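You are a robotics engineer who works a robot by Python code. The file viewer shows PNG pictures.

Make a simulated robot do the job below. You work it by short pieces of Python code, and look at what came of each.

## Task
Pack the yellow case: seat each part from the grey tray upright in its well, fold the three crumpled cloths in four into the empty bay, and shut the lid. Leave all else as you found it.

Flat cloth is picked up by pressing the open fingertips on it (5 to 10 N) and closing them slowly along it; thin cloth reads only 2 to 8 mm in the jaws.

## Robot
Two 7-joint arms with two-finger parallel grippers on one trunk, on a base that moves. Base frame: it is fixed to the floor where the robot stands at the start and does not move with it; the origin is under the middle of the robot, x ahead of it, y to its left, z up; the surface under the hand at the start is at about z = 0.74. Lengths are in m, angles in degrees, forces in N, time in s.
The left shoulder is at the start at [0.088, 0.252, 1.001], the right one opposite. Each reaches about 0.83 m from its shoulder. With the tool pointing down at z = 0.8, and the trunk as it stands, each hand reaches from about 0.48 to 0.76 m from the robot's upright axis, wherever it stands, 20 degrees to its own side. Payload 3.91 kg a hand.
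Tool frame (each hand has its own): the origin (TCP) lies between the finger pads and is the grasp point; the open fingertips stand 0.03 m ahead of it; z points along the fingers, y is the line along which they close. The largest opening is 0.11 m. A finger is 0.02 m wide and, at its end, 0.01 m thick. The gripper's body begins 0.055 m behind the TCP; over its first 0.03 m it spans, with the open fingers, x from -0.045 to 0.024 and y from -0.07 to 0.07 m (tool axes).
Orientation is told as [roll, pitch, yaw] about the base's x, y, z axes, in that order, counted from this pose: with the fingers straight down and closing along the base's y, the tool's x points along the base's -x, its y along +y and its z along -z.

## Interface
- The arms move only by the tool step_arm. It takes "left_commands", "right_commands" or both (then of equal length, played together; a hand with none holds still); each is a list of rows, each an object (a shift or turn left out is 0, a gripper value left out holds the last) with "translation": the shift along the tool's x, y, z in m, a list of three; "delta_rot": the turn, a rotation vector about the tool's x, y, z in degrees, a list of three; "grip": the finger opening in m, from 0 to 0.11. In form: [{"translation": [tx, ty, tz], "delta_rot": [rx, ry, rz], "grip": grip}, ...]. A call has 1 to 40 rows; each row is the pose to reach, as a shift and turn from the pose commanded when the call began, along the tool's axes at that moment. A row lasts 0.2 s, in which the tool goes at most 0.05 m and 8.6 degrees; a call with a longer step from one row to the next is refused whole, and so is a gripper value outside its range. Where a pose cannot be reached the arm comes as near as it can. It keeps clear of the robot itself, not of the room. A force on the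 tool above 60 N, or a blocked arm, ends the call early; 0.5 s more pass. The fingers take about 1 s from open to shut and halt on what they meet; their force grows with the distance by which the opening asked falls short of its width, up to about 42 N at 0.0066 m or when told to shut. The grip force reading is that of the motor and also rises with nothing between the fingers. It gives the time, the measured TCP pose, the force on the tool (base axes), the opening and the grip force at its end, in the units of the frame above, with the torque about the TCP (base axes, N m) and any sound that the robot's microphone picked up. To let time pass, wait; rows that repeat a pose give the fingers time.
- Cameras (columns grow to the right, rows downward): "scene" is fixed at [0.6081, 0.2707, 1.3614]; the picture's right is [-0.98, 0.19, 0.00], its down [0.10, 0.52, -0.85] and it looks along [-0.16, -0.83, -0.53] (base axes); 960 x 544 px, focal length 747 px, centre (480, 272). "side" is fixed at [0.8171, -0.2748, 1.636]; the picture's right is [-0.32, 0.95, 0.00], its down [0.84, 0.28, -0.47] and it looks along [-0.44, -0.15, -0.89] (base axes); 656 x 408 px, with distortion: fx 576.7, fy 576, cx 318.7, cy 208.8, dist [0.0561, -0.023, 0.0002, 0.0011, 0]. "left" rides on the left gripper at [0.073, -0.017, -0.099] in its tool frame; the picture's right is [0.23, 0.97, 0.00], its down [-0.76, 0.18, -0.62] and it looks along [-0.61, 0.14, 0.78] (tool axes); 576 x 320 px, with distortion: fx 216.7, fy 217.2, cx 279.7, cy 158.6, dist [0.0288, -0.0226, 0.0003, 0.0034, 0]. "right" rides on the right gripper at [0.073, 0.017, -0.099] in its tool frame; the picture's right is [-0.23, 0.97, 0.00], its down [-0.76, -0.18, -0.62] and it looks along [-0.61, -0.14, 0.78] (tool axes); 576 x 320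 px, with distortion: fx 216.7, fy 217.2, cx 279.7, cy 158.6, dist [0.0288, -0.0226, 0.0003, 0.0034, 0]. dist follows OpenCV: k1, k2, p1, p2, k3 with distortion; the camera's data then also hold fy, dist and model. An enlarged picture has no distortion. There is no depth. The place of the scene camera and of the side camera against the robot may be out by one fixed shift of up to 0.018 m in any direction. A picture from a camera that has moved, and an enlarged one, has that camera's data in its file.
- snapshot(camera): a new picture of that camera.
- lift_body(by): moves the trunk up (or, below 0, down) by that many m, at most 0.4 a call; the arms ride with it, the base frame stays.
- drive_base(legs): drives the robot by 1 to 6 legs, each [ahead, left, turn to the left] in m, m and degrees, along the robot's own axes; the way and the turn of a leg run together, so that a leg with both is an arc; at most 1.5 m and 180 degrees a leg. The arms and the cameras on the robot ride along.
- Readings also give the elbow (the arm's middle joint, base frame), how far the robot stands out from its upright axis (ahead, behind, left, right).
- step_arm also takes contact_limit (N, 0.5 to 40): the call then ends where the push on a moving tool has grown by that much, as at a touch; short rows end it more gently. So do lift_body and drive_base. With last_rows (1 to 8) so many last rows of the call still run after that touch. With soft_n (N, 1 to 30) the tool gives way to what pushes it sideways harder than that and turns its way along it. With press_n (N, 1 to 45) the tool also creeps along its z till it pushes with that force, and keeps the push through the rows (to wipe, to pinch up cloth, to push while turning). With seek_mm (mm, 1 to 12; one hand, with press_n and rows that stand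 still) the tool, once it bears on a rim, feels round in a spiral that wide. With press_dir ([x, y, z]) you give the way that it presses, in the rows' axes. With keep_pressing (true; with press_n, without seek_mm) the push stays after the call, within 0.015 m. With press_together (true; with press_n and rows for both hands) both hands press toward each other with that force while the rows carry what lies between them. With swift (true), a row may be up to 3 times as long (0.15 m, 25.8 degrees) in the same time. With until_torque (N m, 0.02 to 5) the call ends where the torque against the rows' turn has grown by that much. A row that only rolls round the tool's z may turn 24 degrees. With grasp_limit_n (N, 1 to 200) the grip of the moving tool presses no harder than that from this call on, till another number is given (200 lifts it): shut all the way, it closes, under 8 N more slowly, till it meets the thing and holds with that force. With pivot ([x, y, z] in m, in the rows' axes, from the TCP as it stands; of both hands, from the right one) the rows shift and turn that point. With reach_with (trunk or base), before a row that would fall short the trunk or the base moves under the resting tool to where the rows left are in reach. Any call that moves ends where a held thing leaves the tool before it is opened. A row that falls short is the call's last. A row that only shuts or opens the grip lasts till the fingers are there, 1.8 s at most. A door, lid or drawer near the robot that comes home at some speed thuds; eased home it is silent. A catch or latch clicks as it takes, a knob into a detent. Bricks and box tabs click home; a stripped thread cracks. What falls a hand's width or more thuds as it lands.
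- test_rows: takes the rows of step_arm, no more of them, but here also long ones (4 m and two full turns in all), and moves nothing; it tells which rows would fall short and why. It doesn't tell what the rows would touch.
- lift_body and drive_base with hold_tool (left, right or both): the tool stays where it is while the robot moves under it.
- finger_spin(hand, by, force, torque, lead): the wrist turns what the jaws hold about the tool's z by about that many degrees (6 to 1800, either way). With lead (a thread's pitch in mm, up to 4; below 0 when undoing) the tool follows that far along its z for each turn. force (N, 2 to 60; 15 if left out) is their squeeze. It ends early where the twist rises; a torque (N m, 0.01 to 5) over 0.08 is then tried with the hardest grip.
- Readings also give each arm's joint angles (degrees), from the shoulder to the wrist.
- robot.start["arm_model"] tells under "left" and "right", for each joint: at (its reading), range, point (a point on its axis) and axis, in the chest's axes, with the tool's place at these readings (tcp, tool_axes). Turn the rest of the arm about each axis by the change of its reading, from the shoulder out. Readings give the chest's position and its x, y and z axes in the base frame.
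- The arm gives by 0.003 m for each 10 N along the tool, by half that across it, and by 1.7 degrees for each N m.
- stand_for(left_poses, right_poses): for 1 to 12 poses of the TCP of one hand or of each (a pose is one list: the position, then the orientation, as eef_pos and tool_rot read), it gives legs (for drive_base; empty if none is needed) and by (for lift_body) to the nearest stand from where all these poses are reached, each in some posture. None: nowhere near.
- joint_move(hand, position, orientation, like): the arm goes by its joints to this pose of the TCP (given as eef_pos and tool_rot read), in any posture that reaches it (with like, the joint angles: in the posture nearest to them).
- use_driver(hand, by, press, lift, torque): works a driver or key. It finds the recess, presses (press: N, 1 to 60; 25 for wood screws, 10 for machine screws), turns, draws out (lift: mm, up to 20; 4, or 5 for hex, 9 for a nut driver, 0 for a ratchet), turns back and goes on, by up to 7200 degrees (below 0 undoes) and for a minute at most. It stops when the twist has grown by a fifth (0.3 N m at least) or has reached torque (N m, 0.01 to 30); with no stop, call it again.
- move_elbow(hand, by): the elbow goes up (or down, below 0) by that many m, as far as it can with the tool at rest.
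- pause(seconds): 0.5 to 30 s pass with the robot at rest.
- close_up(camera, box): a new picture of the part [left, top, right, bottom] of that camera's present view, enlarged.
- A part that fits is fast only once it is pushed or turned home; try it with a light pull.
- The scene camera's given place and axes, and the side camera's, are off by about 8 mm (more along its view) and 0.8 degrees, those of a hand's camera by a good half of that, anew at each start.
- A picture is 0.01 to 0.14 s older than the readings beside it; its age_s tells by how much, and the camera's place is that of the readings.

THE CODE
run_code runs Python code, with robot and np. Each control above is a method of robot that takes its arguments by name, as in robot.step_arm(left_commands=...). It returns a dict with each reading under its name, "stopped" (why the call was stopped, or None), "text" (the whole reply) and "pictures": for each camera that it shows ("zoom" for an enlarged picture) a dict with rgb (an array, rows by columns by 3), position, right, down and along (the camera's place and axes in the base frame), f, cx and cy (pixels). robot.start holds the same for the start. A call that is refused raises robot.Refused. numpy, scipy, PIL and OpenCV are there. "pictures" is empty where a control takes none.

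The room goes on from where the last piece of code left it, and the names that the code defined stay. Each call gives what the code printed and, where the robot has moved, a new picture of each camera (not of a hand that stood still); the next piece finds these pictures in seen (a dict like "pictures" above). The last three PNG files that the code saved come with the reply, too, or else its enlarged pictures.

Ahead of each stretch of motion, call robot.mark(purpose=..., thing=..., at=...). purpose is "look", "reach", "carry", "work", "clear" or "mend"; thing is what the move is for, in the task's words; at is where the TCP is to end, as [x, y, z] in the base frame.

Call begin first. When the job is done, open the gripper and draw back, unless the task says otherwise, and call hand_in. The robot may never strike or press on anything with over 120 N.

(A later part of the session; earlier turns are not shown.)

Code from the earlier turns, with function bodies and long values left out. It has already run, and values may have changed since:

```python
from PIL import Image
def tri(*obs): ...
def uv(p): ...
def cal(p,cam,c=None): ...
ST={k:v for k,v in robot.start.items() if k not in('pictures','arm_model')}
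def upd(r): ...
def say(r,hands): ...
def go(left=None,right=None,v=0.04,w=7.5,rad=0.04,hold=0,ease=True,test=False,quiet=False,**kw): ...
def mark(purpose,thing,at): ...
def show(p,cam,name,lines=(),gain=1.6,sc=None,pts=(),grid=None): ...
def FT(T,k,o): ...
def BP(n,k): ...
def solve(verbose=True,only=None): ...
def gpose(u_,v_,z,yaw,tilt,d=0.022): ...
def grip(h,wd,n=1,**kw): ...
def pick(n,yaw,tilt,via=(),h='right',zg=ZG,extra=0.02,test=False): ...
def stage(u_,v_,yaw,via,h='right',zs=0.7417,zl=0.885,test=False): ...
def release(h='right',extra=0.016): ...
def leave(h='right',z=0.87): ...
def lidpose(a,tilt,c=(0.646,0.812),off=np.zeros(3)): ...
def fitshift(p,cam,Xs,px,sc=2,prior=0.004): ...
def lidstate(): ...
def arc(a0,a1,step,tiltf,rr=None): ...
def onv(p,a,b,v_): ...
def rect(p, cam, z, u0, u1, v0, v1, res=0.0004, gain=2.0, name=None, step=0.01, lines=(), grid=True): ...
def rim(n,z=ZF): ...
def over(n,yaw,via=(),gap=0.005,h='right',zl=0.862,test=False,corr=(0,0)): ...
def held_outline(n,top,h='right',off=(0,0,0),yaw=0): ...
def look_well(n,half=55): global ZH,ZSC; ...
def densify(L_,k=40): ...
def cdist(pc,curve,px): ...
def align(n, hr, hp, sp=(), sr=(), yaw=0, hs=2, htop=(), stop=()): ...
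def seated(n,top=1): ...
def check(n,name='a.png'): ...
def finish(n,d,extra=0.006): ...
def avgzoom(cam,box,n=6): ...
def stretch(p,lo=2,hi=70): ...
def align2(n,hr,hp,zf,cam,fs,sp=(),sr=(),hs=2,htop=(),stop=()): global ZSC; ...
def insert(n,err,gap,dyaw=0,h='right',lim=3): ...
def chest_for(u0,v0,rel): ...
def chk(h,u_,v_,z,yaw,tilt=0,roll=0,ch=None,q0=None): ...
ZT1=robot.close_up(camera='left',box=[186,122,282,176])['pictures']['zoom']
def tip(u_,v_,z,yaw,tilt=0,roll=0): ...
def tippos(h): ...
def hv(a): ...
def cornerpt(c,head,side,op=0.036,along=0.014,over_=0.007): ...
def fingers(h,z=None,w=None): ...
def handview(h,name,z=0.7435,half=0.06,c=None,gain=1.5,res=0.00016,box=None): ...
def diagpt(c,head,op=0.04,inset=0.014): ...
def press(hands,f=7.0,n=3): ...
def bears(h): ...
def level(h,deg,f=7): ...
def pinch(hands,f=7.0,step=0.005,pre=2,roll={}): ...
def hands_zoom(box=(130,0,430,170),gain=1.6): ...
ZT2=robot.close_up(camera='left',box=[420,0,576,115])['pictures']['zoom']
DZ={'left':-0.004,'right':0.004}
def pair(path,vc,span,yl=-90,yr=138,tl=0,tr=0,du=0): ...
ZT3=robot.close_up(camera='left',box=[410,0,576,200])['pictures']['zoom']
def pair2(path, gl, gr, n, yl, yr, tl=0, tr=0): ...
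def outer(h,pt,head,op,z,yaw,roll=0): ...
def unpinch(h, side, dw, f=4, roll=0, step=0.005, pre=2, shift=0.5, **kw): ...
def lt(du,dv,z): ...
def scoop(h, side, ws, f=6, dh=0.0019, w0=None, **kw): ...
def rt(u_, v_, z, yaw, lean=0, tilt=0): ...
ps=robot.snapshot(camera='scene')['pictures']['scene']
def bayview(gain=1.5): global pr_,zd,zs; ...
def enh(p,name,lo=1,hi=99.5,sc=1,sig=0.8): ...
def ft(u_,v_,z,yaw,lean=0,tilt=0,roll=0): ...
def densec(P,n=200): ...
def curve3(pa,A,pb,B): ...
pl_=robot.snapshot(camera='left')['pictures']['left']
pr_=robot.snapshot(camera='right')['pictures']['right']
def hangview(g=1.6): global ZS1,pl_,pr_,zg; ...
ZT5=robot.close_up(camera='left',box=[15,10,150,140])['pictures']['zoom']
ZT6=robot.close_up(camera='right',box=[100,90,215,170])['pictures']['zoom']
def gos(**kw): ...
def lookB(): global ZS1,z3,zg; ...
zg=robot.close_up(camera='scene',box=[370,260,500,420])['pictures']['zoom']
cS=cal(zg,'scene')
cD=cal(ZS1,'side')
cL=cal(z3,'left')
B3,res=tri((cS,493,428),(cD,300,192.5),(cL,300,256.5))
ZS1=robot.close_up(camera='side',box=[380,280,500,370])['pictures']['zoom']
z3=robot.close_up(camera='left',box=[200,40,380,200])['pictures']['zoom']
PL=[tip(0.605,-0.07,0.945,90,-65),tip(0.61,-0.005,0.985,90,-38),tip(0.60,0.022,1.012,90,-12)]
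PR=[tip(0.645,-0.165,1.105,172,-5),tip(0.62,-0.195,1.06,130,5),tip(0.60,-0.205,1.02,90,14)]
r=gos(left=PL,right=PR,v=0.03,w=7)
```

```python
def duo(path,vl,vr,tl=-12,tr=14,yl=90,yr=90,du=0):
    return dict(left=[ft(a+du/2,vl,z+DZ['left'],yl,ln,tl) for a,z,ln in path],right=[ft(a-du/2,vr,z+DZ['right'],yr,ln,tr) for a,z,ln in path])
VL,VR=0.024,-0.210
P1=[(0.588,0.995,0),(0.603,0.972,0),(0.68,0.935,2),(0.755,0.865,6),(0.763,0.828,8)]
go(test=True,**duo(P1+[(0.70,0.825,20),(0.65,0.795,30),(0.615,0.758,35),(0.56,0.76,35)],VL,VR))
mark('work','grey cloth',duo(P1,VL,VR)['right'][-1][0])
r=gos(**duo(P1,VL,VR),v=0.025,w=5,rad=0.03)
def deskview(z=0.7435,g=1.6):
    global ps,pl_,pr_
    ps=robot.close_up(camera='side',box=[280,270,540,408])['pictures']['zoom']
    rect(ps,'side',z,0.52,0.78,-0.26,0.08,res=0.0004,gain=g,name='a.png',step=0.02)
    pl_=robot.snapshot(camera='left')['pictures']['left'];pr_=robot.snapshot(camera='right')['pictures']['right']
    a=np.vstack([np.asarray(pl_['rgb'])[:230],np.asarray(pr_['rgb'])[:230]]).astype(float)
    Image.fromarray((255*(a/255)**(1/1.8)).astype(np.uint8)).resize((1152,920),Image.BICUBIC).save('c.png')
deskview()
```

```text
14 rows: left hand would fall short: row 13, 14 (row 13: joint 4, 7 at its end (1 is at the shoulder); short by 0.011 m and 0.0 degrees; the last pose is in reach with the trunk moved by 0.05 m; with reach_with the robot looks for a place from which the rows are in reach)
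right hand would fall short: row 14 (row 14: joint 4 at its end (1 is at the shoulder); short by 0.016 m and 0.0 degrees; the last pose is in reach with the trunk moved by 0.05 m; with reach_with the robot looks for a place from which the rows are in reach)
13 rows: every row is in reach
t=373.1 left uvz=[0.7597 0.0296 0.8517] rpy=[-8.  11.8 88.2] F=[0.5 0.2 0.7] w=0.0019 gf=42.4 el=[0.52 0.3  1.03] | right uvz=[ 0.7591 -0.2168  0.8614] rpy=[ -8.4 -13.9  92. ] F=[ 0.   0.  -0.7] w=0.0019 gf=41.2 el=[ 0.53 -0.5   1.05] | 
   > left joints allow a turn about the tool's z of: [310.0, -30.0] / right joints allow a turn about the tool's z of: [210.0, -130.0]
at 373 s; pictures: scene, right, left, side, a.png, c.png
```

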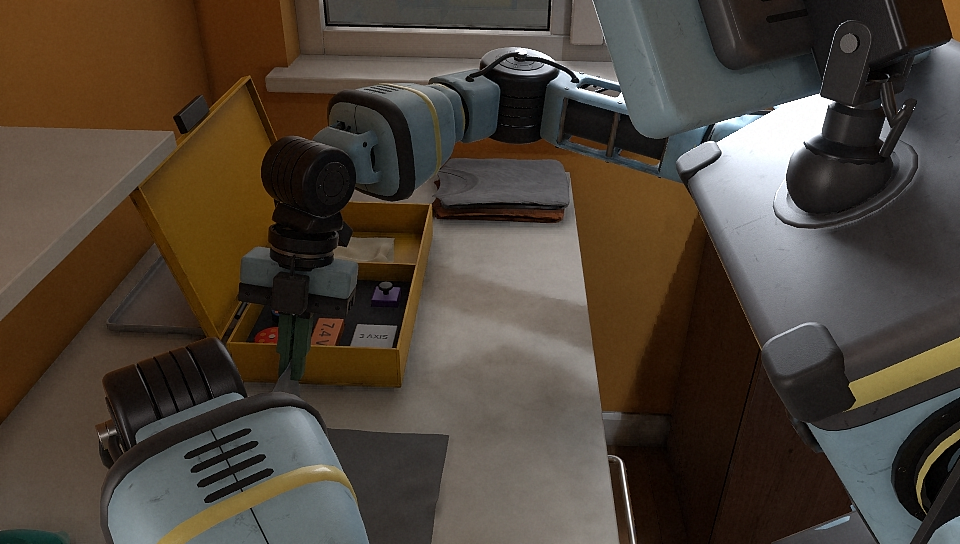

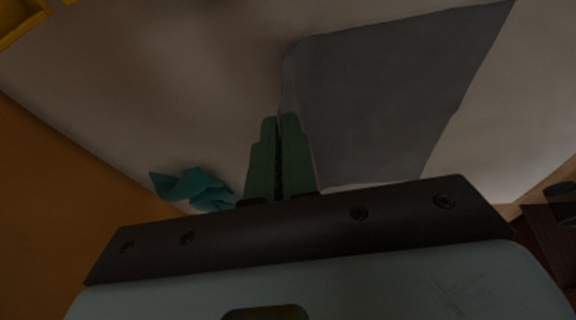

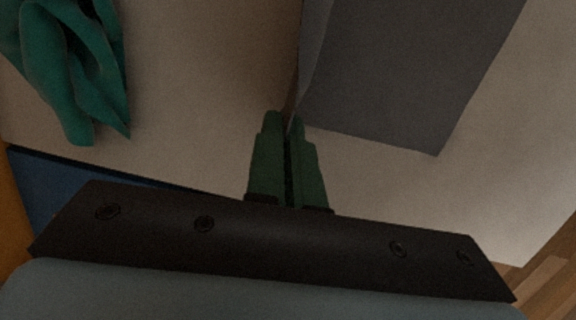

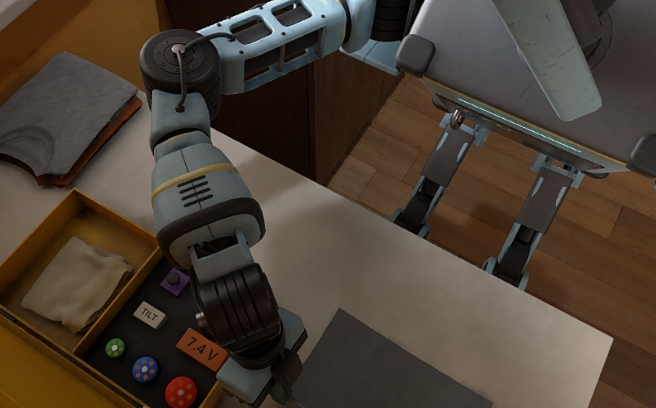

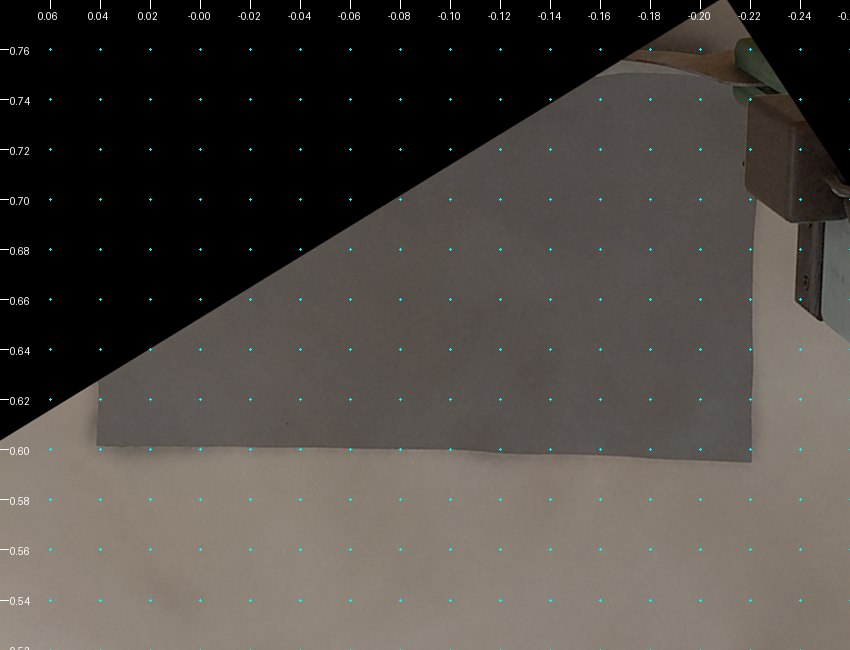

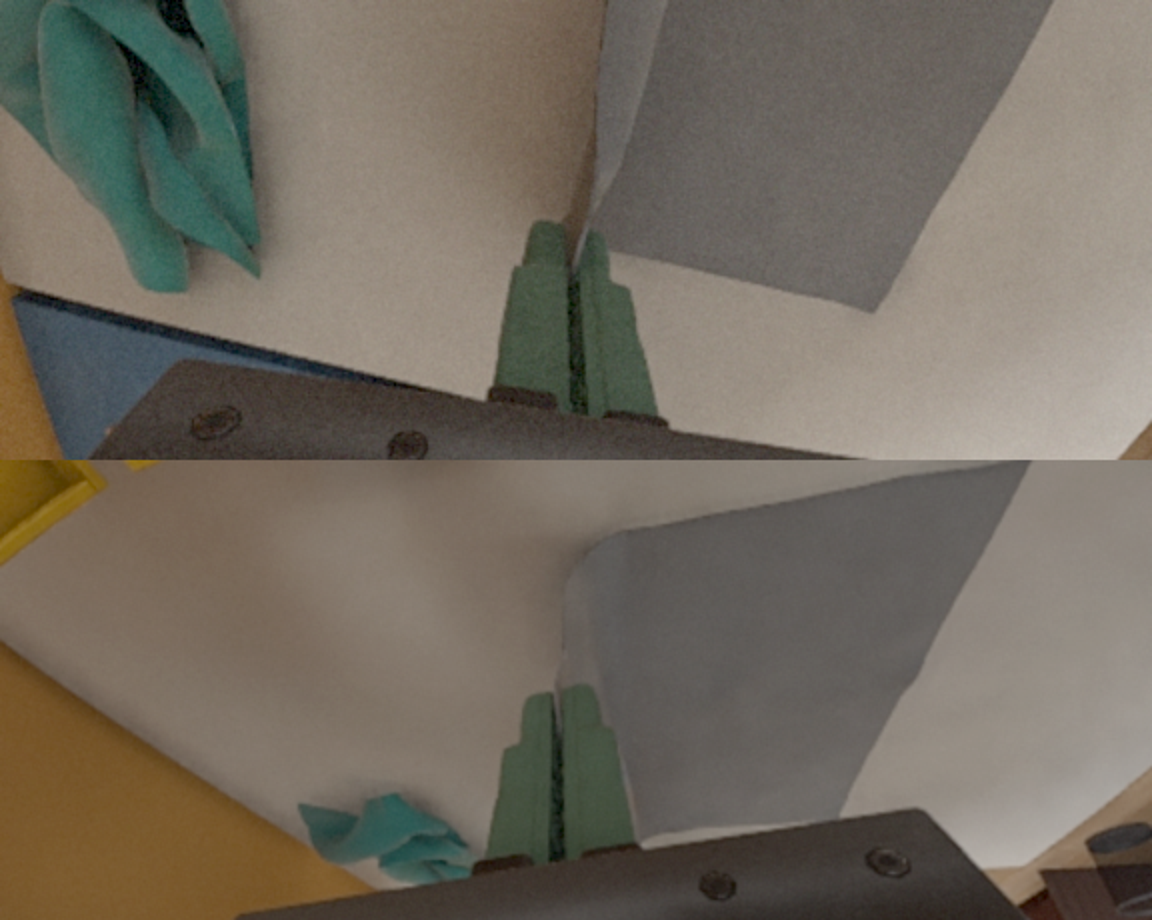

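```python
ZT7=robot.close_up(camera='left',box=[0,0,160,165])['pictures']['zoom']
ZT8=robot.close_up(camera='right',box=[135,150,260,220])['pictures']['zoom']
P2=[(0.72,0.828,16),(0.67,0.805,24),(0.632,0.768,28)]
go(test=True,**duo(P2+[(0.622,0.755,28),(0.585,0.757,18),(0.575,0.78,10)],VL+0.002,VR+0.002,du=0.007))
r=gos(**duo(P2,VL+0.002,VR+0.002,du=0.007),v=0.02,w=5,rad=0.03)
deskview()
zl=robot.close_up(camera='left',box=[190,40,390,190])['pictures']['zoom'];show(zl,'left','b.png',gain=1.8)
```

```text
9 rows: every row is in reach
10 rows: every row is in reach
t=375.7 left uvz=[0.6214 0.0324 0.7907] rpy=[-28.5  10.7  84.6] F=[0.7 0.2 0.3] w=0.0019 gf=41.7 el=[0.46 0.37 0.95] | right uvz=[ 0.615  -0.2142  0.798 ] rpy=[-28.8 -12.4  96.6] F=[ 0.2  0.  -0.7] w=0.0019 gf=41.7 el=[ 0.5  -0.56  1.04] | 
   > left joints allow a turn about the tool's z of: [360.0, 0.0] / right joints allow a turn about the tool's z of: [220.0, -210.0]
at 376 s; pictures: scene, right, left, side, a.png, c.png, b.png
```

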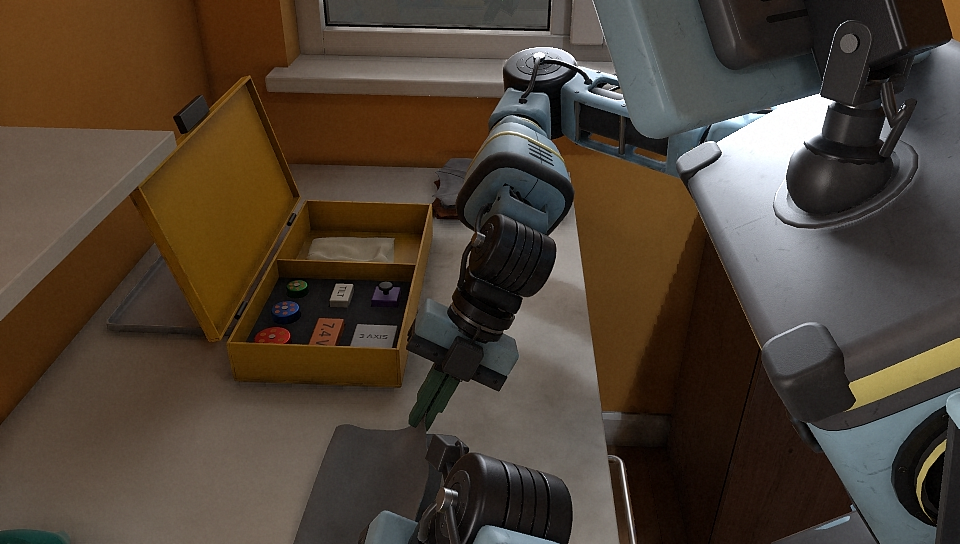

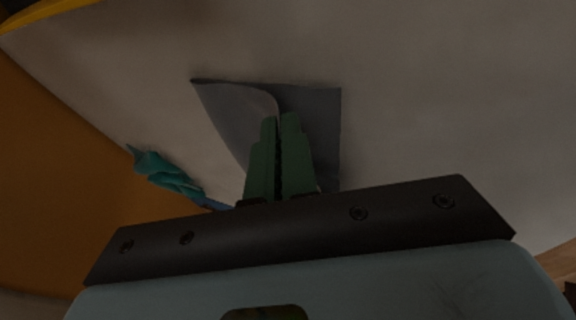

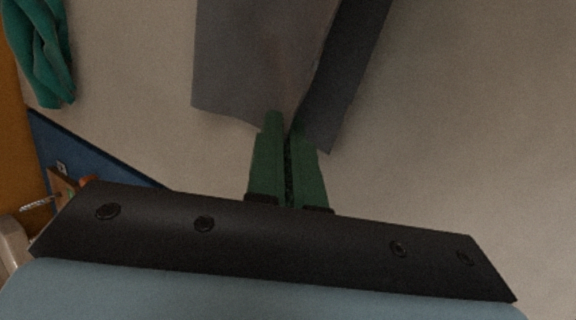

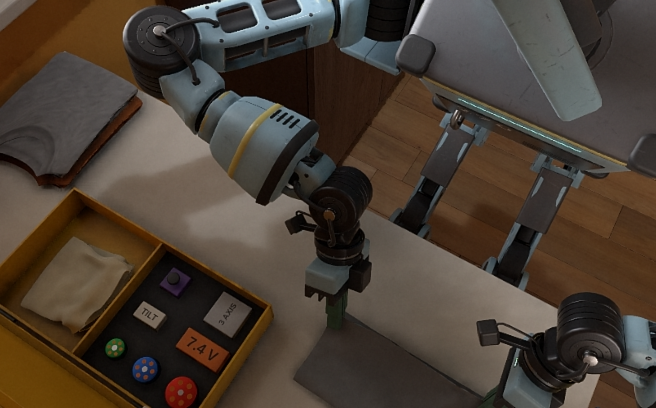

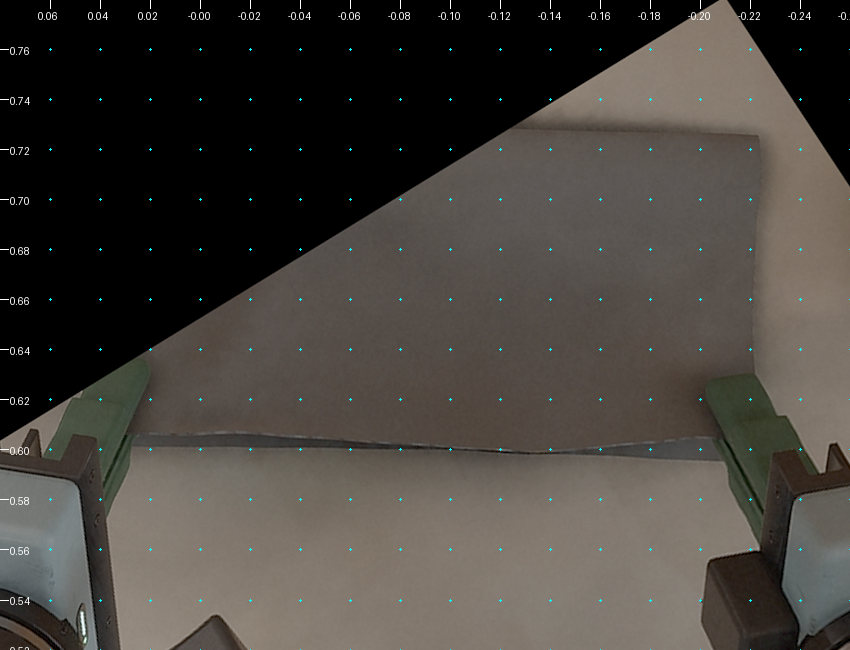

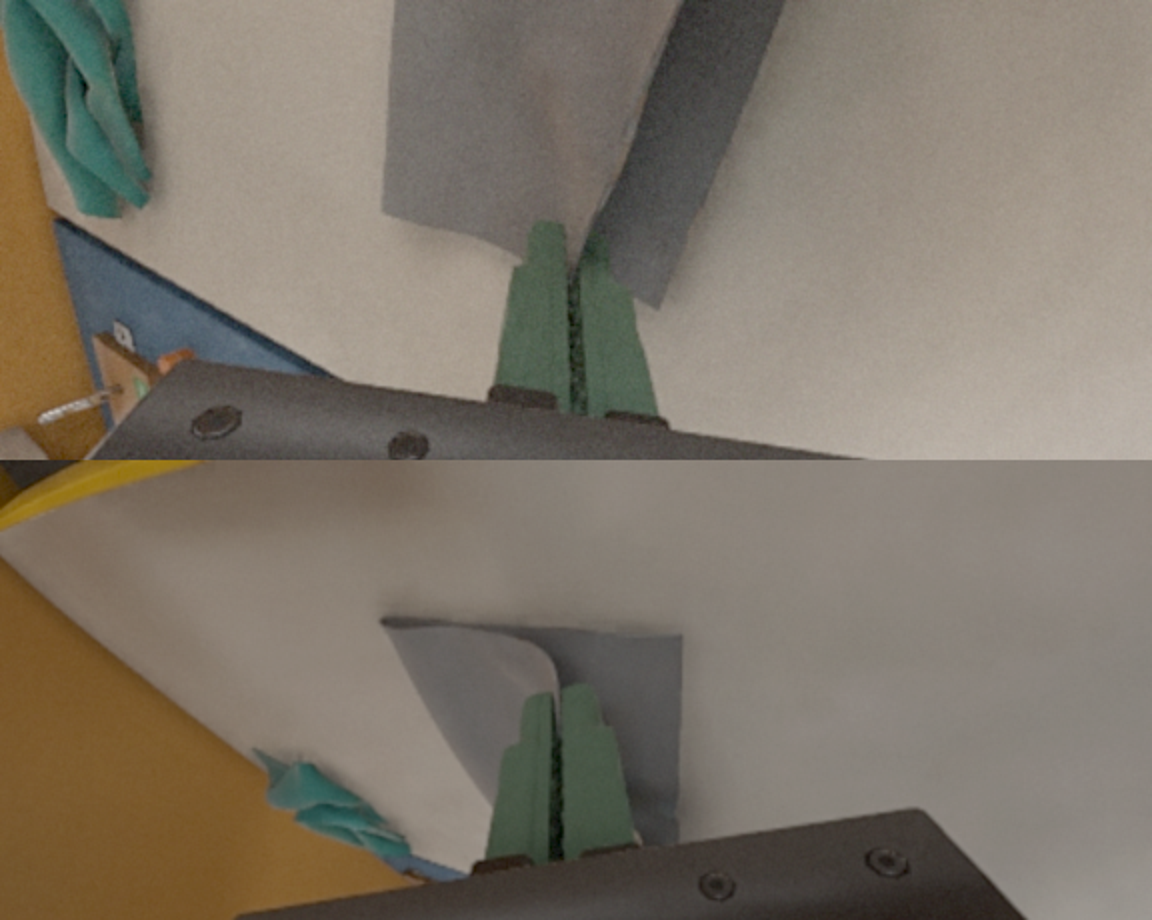

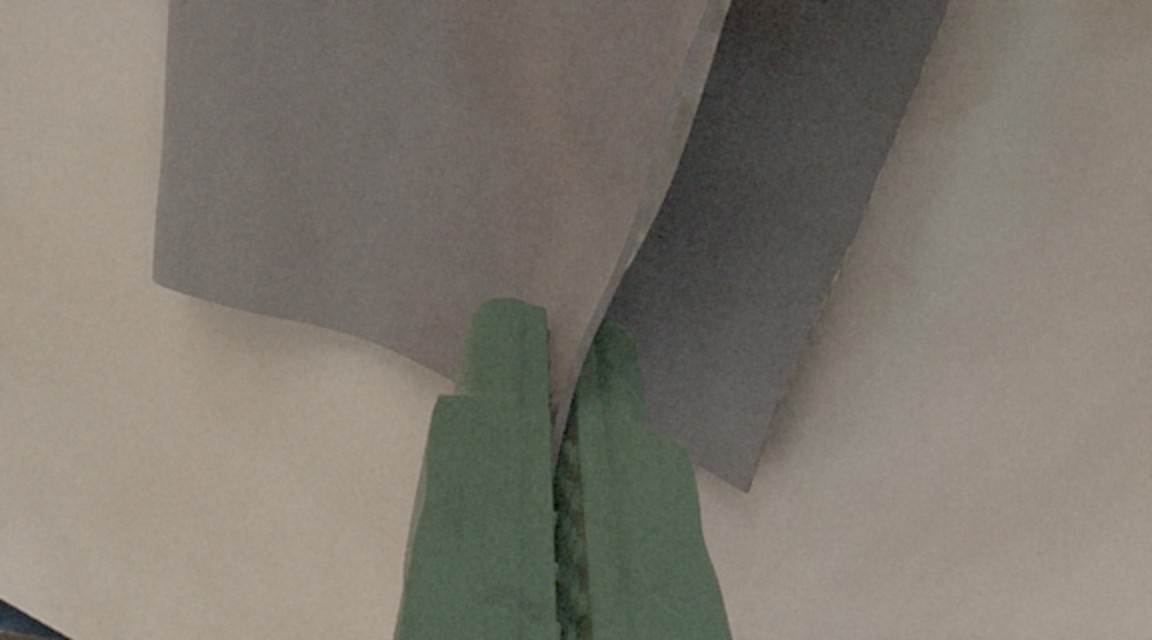

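```python
d=duo([(0.626,0.7595,28)],VL+0.002,VR+0.002,du=0.007)
r=go(**d,v=0.008,quiet=True)
mark('clear','grey cloth',duo([(0.575,0.785,8)],VL,VR)['right'][-1][0])
r=upd(robot.step_arm(left_commands=[{'grip':0.016}],right_commands=[{'grip':0.016}]))
r=gos(**duo([(0.605,0.758,24),(0.582,0.758,16),(0.572,0.785,8)],VL+0.002,VR+0.002,du=0.007),v=0.014,w=5,rad=0.015)
deskview()
zg=robot.close_up(camera='scene',box=[280,390,520,544])['pictures']['zoom'];show(zg,'scene','b.png',gain=1.6)
```

```text
7 rows: every row is in reach
t=379.0 left uvz=[0.5718 0.0322 0.8099] rpy=[-8.  11.8 88.2] F=[0.4 0.4 0.8] w=0.0160 gf=0.1 el=[0.47 0.37 0.96] | right uvz=[ 0.565  -0.2151  0.817 ] rpy=[ -7.9 -13.7  92.2] F=[-0.   0.1 -0.7] w=0.0160 gf=0.1 el=[ 0.5  -0.56  1.06] | 
   > left joints allow a turn about the tool's z of: [340.0, 0.0] / right joints allow a turn about the tool's z of: [170.0, -170.0]
at 379 s; pictures: scene, right, left, side, a.png, c.png, b.png
```

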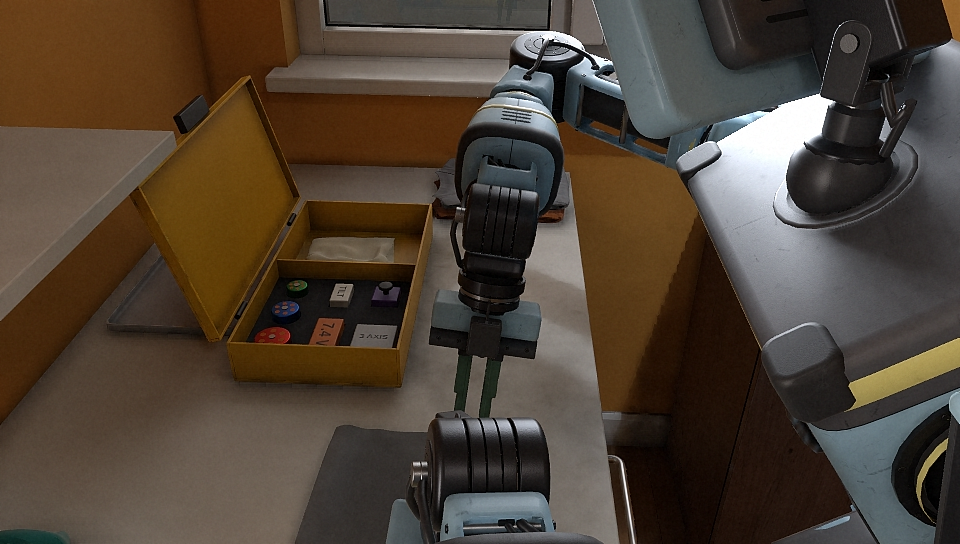

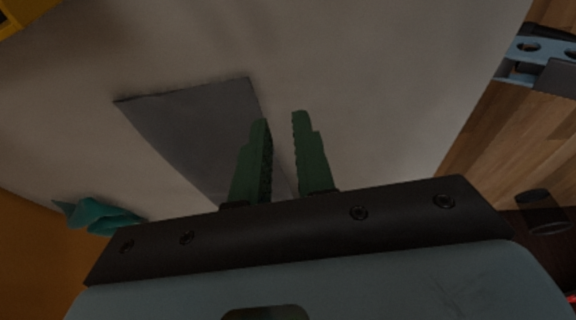

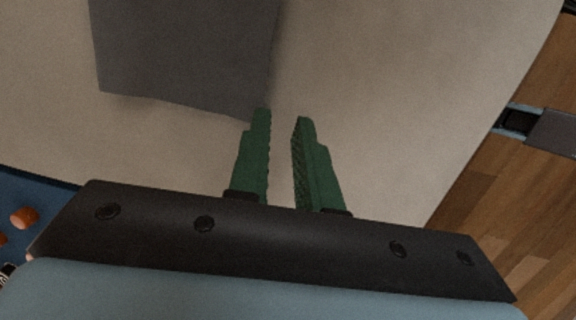

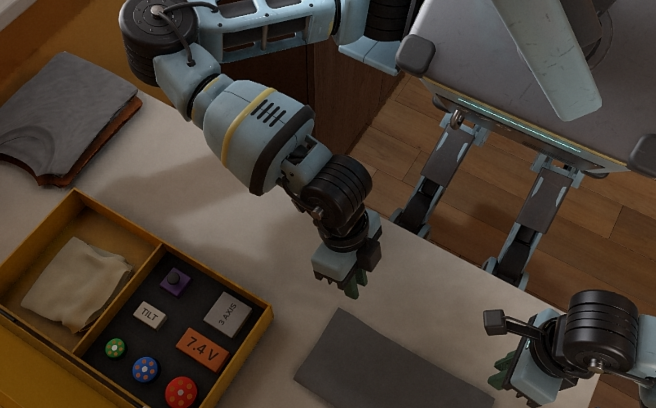

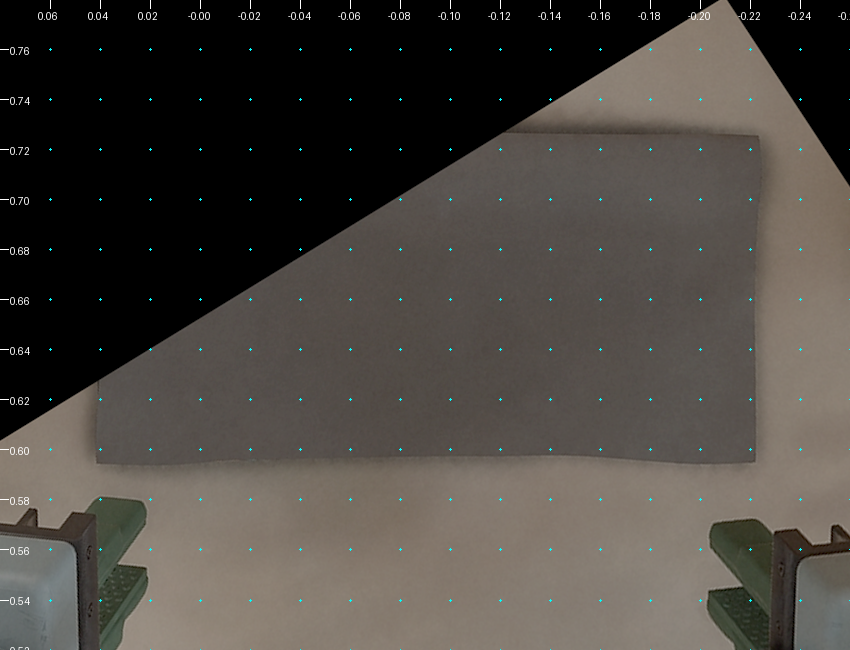

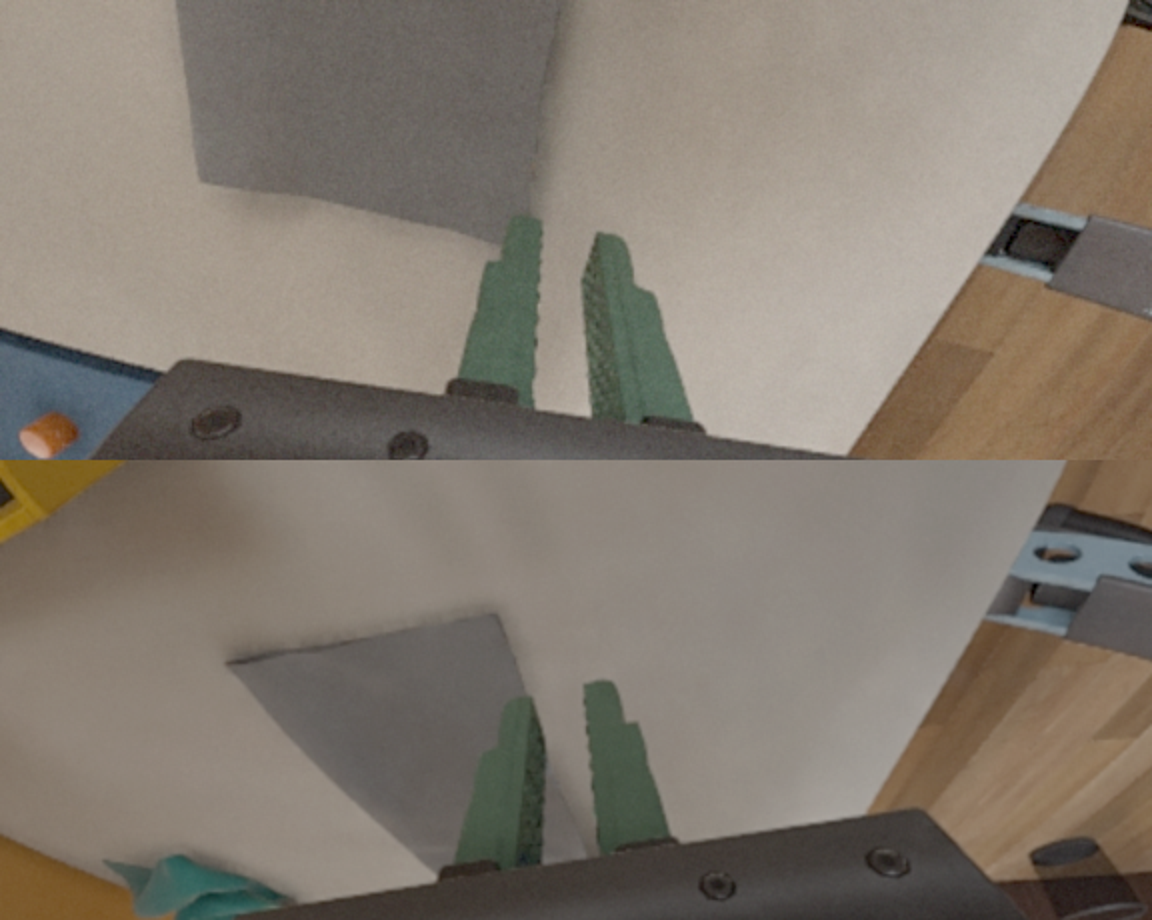

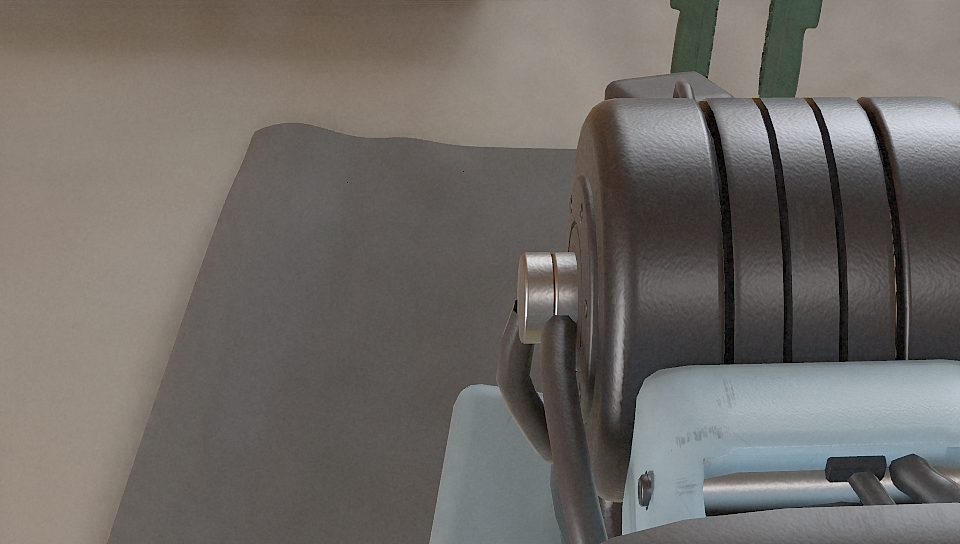

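```python
enh(ZT7,'a.png',sc=2,hi=90);enh(ZT8,'b.png',sc=2,hi=90);enh(ZT6,'c.png',sc=2,hi=90)
for n,p,c in(('ZT5',ZT5,'left'),('ZT6',ZT6,'right'),('ZT7',ZT7,'left'),('ZT8',ZT8,'right'),('ZT1',ZT1,'left'),('ZT2',ZT2,'left'),('ZT3',ZT3,'left')): print(n,uv(cal(p,c)['position']))
```

```text
ZT5 [0.677  0.0137 1.1906]
ZT6 [ 0.6465 -0.252   1.172 ]
ZT7 [ 0.7623 -0.0188  0.9579]
ZT8 [ 0.7338 -0.313   0.9364]
ZT1 [0.4297 0.1452 1.0346]
ZT2 [0.6257 0.0492 1.1415]
ZT3 [0.7625 0.0598 0.9133]
at 379 s; pictures: a.png, b.png, c.png
```

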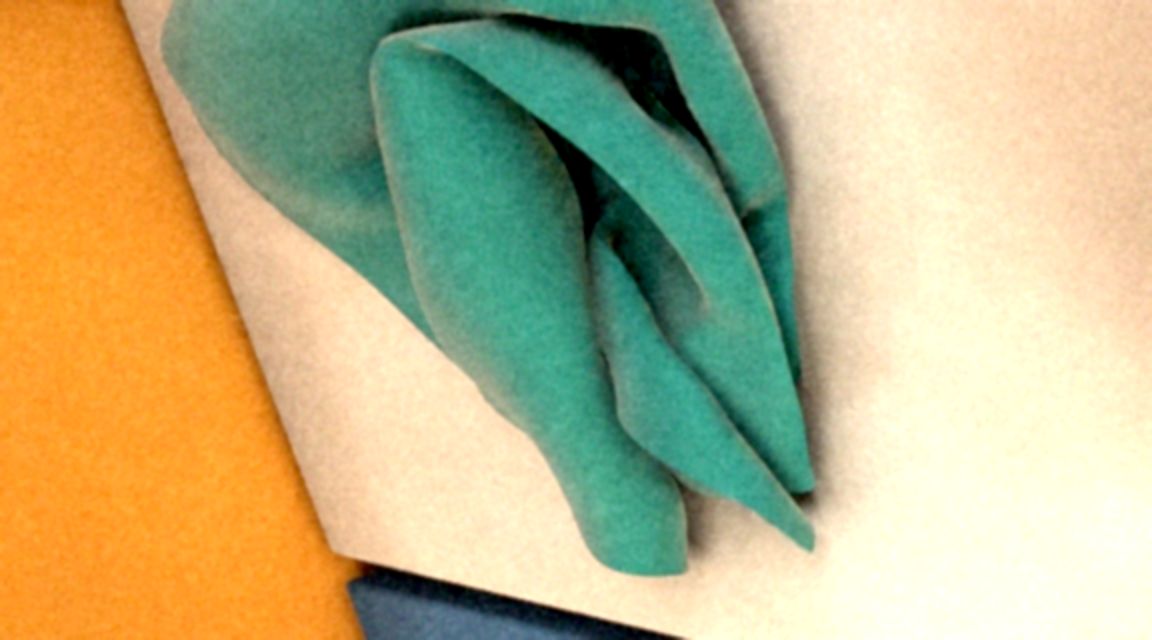

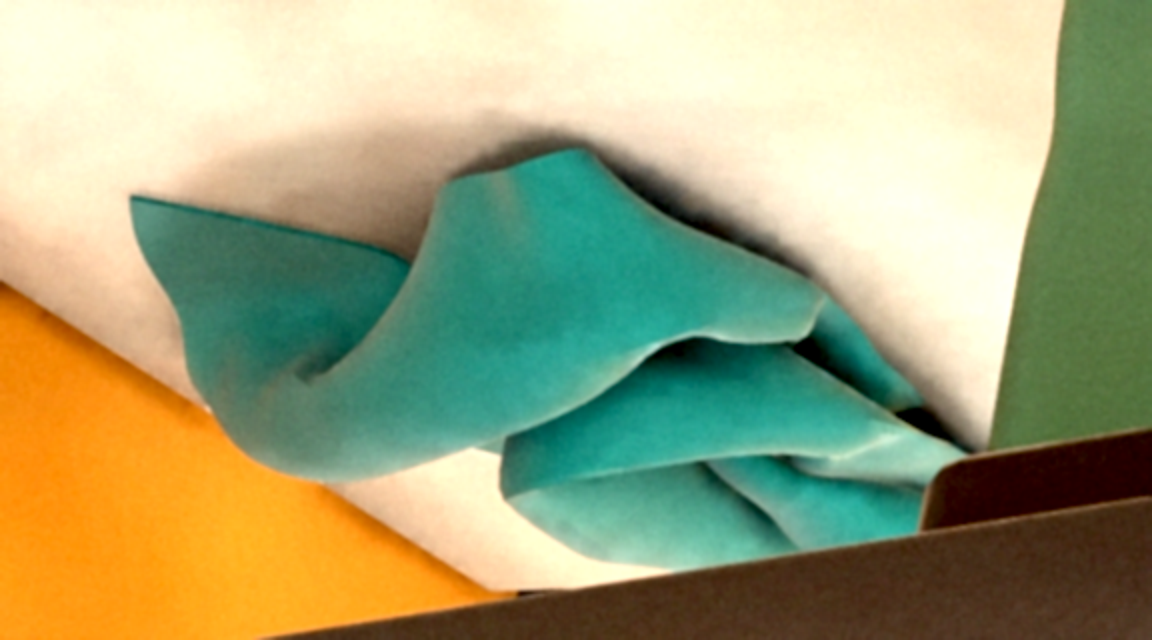

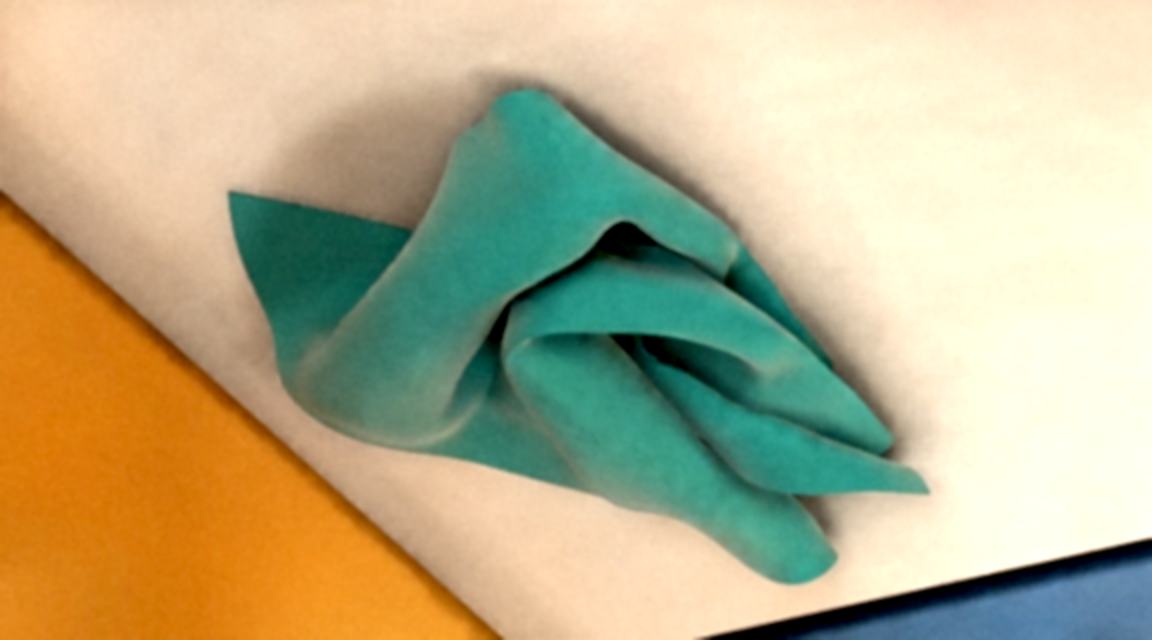

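```python
enh(ZT1,'a.png',sc=2,hi=90);enh(ZT2,'b.png',sc=2,hi=90);enh(ZT3,'c.png',sc=2,hi=90)
```

```text
at 379 s; pictures: a.png, b.png, c.png
```

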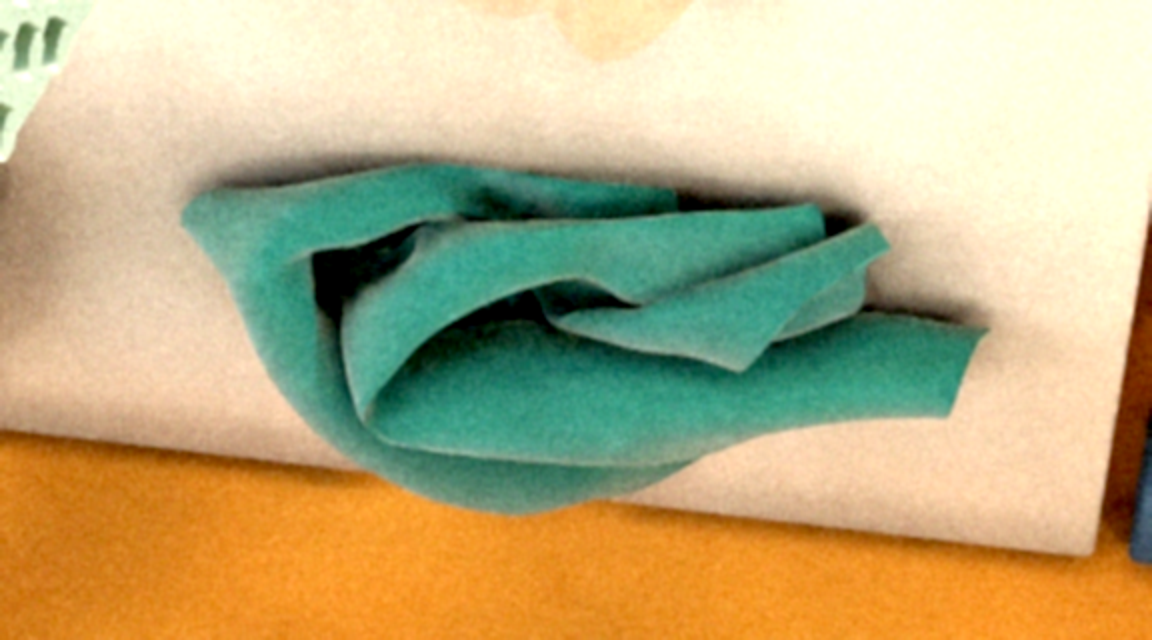

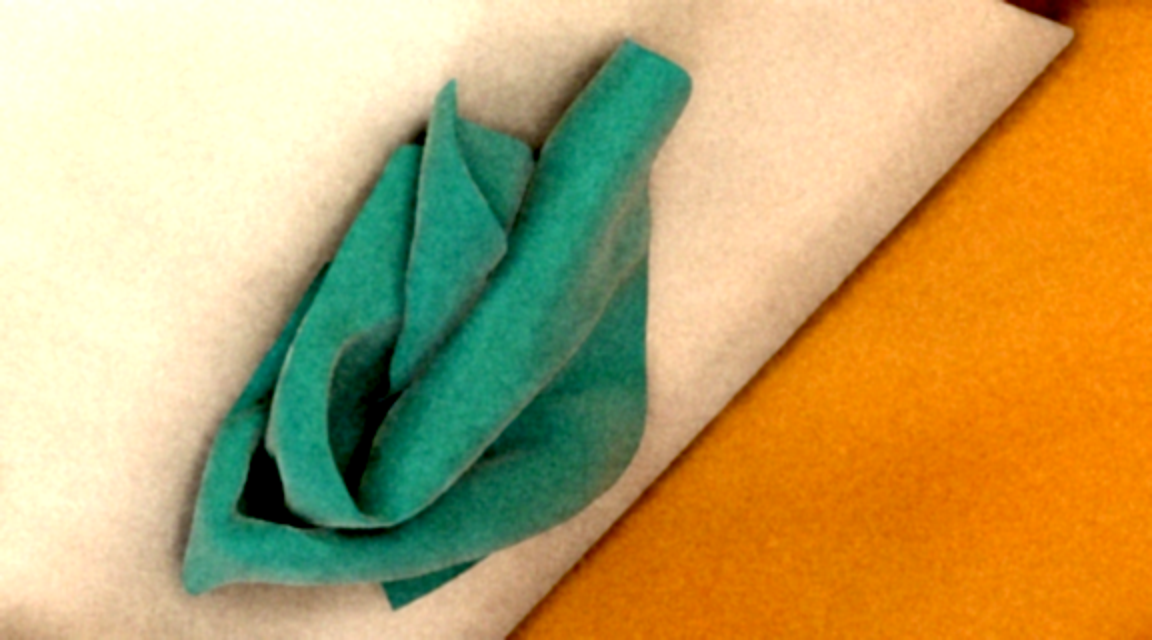

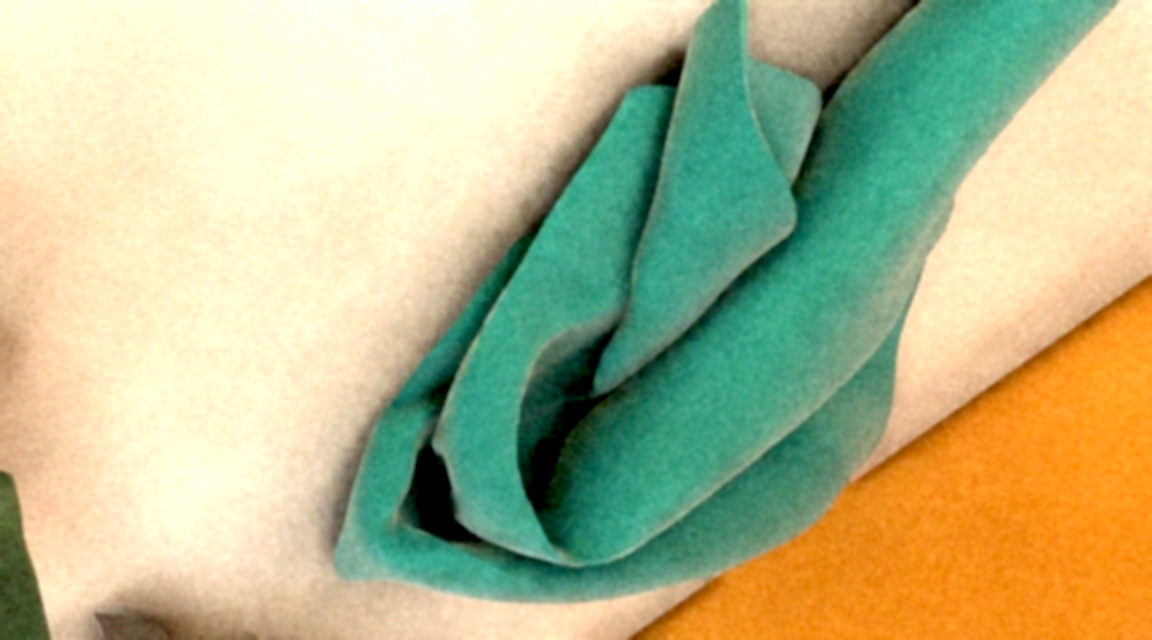

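```python
CC={n:cal(p,c) for n,p,c in(('1',ZT1,'left'),('2',ZT2,'left'),('3',ZT3,'left'),('5',ZT5,'left'),('6',ZT6,'right'),('7',ZT7,'left'),('8',ZT8,'right'))}
def T(nm,**o):
    X,res=tri(*[(CC[k[1:]],a/2,b/2) for k,(a,b) in o.items()]);print(nm,uv(X),res);return X
t1=T('T1',p5=(470,97),p6=(230,192),p8=(132,196),p2=(395,608))
tp=T('tip',p1=(885,240),p2=(452,82),p5=(808,572),p6=(928,490),p7=(810,550))
pk=T('peak',p1=(742,370),p2=(505,245),p3=(793,222),p5=(680,472),p7=(622,425))
bk=T('back',p1=(555,320),p2=(392,398),p3=(597,392),p5=(680,345),p7=(605,232))
t3=T('T3',p1=(988,330),p2=(628,40),p5=(690,598),p7=(685,573),p6=(836,555))
t3b=T('T3b',p1=(948,415),p2=(690,85),p5=(622,578),p7=(600,560))
n1=T('near end',p1=(815,205),p2=(402,146),p3=(628,88),p5=(810,530),p7=(813,490),p6=(893,440))
n2=T('near end2',p1=(675,190),p2=(327,263),p3=(525,238),p6=(830,365),p7=(800,378))
fl=T('flap',p1=(865,300),p2=(530,150),p3=(818,88),p5=(700,530))
a,b=tp-pk,bk-pk;print('angle at peak',np.degrees(np.arccos(a@b/np.linalg.norm(a)/np.linalg.norm(b))),np.linalg.norm(a),np.linalg.norm(b))
```

```text
T1 [ 1.054  -0.052   0.7405] [0.0039, 0.0104, 0.0048, 0.0071]
tip [0.9279 0.103  0.743 ] [0.0027, 0.0026, 0.0029, 0.0048, 0.003]
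peak [0.9623 0.0698 0.7625] [0.0005, 0.002, 0.0006, 0.0018, 0.0017]
back [0.9716 0.0225 0.7502] [0.0001, 0.0015, 0.0003, 0.0018, 0.0005]
T3 [0.9766 0.1256 0.7376] [0.002, 0.003, 0.0015, 0.0037, 0.0045]
T3b [0.9851 0.1175 0.7575] [0.0014, 0.0018, 0.0021, 0.0014]
near end [0.933  0.0862 0.733 ] [0.0033, 0.0026, 0.0019, 0.0033, 0.0034, 0.0056]
near end2 [0.9376 0.0519 0.7303] [0.0017, 0.004, 0.0004, 0.005, 0.0032]
flap [0.971  0.0953 0.7357] [0.0014, 0.0016, 0.0003, 0.0027]
angle at peak 130.06244854197172 0.05157709237860848 0.0497376012626608
at 379 s; pictures: none, as the robot has not moved
```

```python
PLt=[tip(0.66,0.07,0.82,95,-20),tip(0.80,0.125,0.83,118,-40),tip(0.885,0.135,0.795,135,-50)+(0.03,)]
go(left=PLt+[tip(0.937,0.093,0.75,135,-50)],test=True)
PRs=[tip(0.60,-0.208,0.80,60,6),tip(0.658,-0.207,0.785,10,0,2.0)+(0.038,),tip(0.660,-0.207,0.757,0,0,2.2)]
mark('reach','grey cloth',tip(0.66,-0.207,0.749,0)[0])
r=gos(left=PLt,right=PRs,v=0.035,w=8,rad=0.02)
zz=handview('right','a.png',half=0.06,z=0.7475)
ZT9=robot.close_up(camera='left',box=[180,0,420,150])['pictures']['zoom'];enh(ZT9,'b.png',sc=2,hi=92)
```

```text
13 rows: every row is in reach
15 rows: every row is in reach
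t=382.4 left uvz=[0.868  0.1518 0.8152] rpy=[ -0.3  50.1 134.8] F=[0.5 0.4 0.5] w=0.0300 gf=0.1 el=[0.47 0.35 0.93] | right uvz=[ 0.6602 -0.2086  0.7875] rpy=[ 2.2 -0.3 -0.2] F=[ 0.   0.  -0.6] w=0.0380 gf=0.0 el=[ 0.54 -0.49  1.05] | 
   > left joints allow a turn about the tool's z of: [320.0, -20.0] / right joints allow a turn about the tool's z of: [100.0, -240.0]
at 382 s; pictures: scene, right, left, side, a.png, b.png
```

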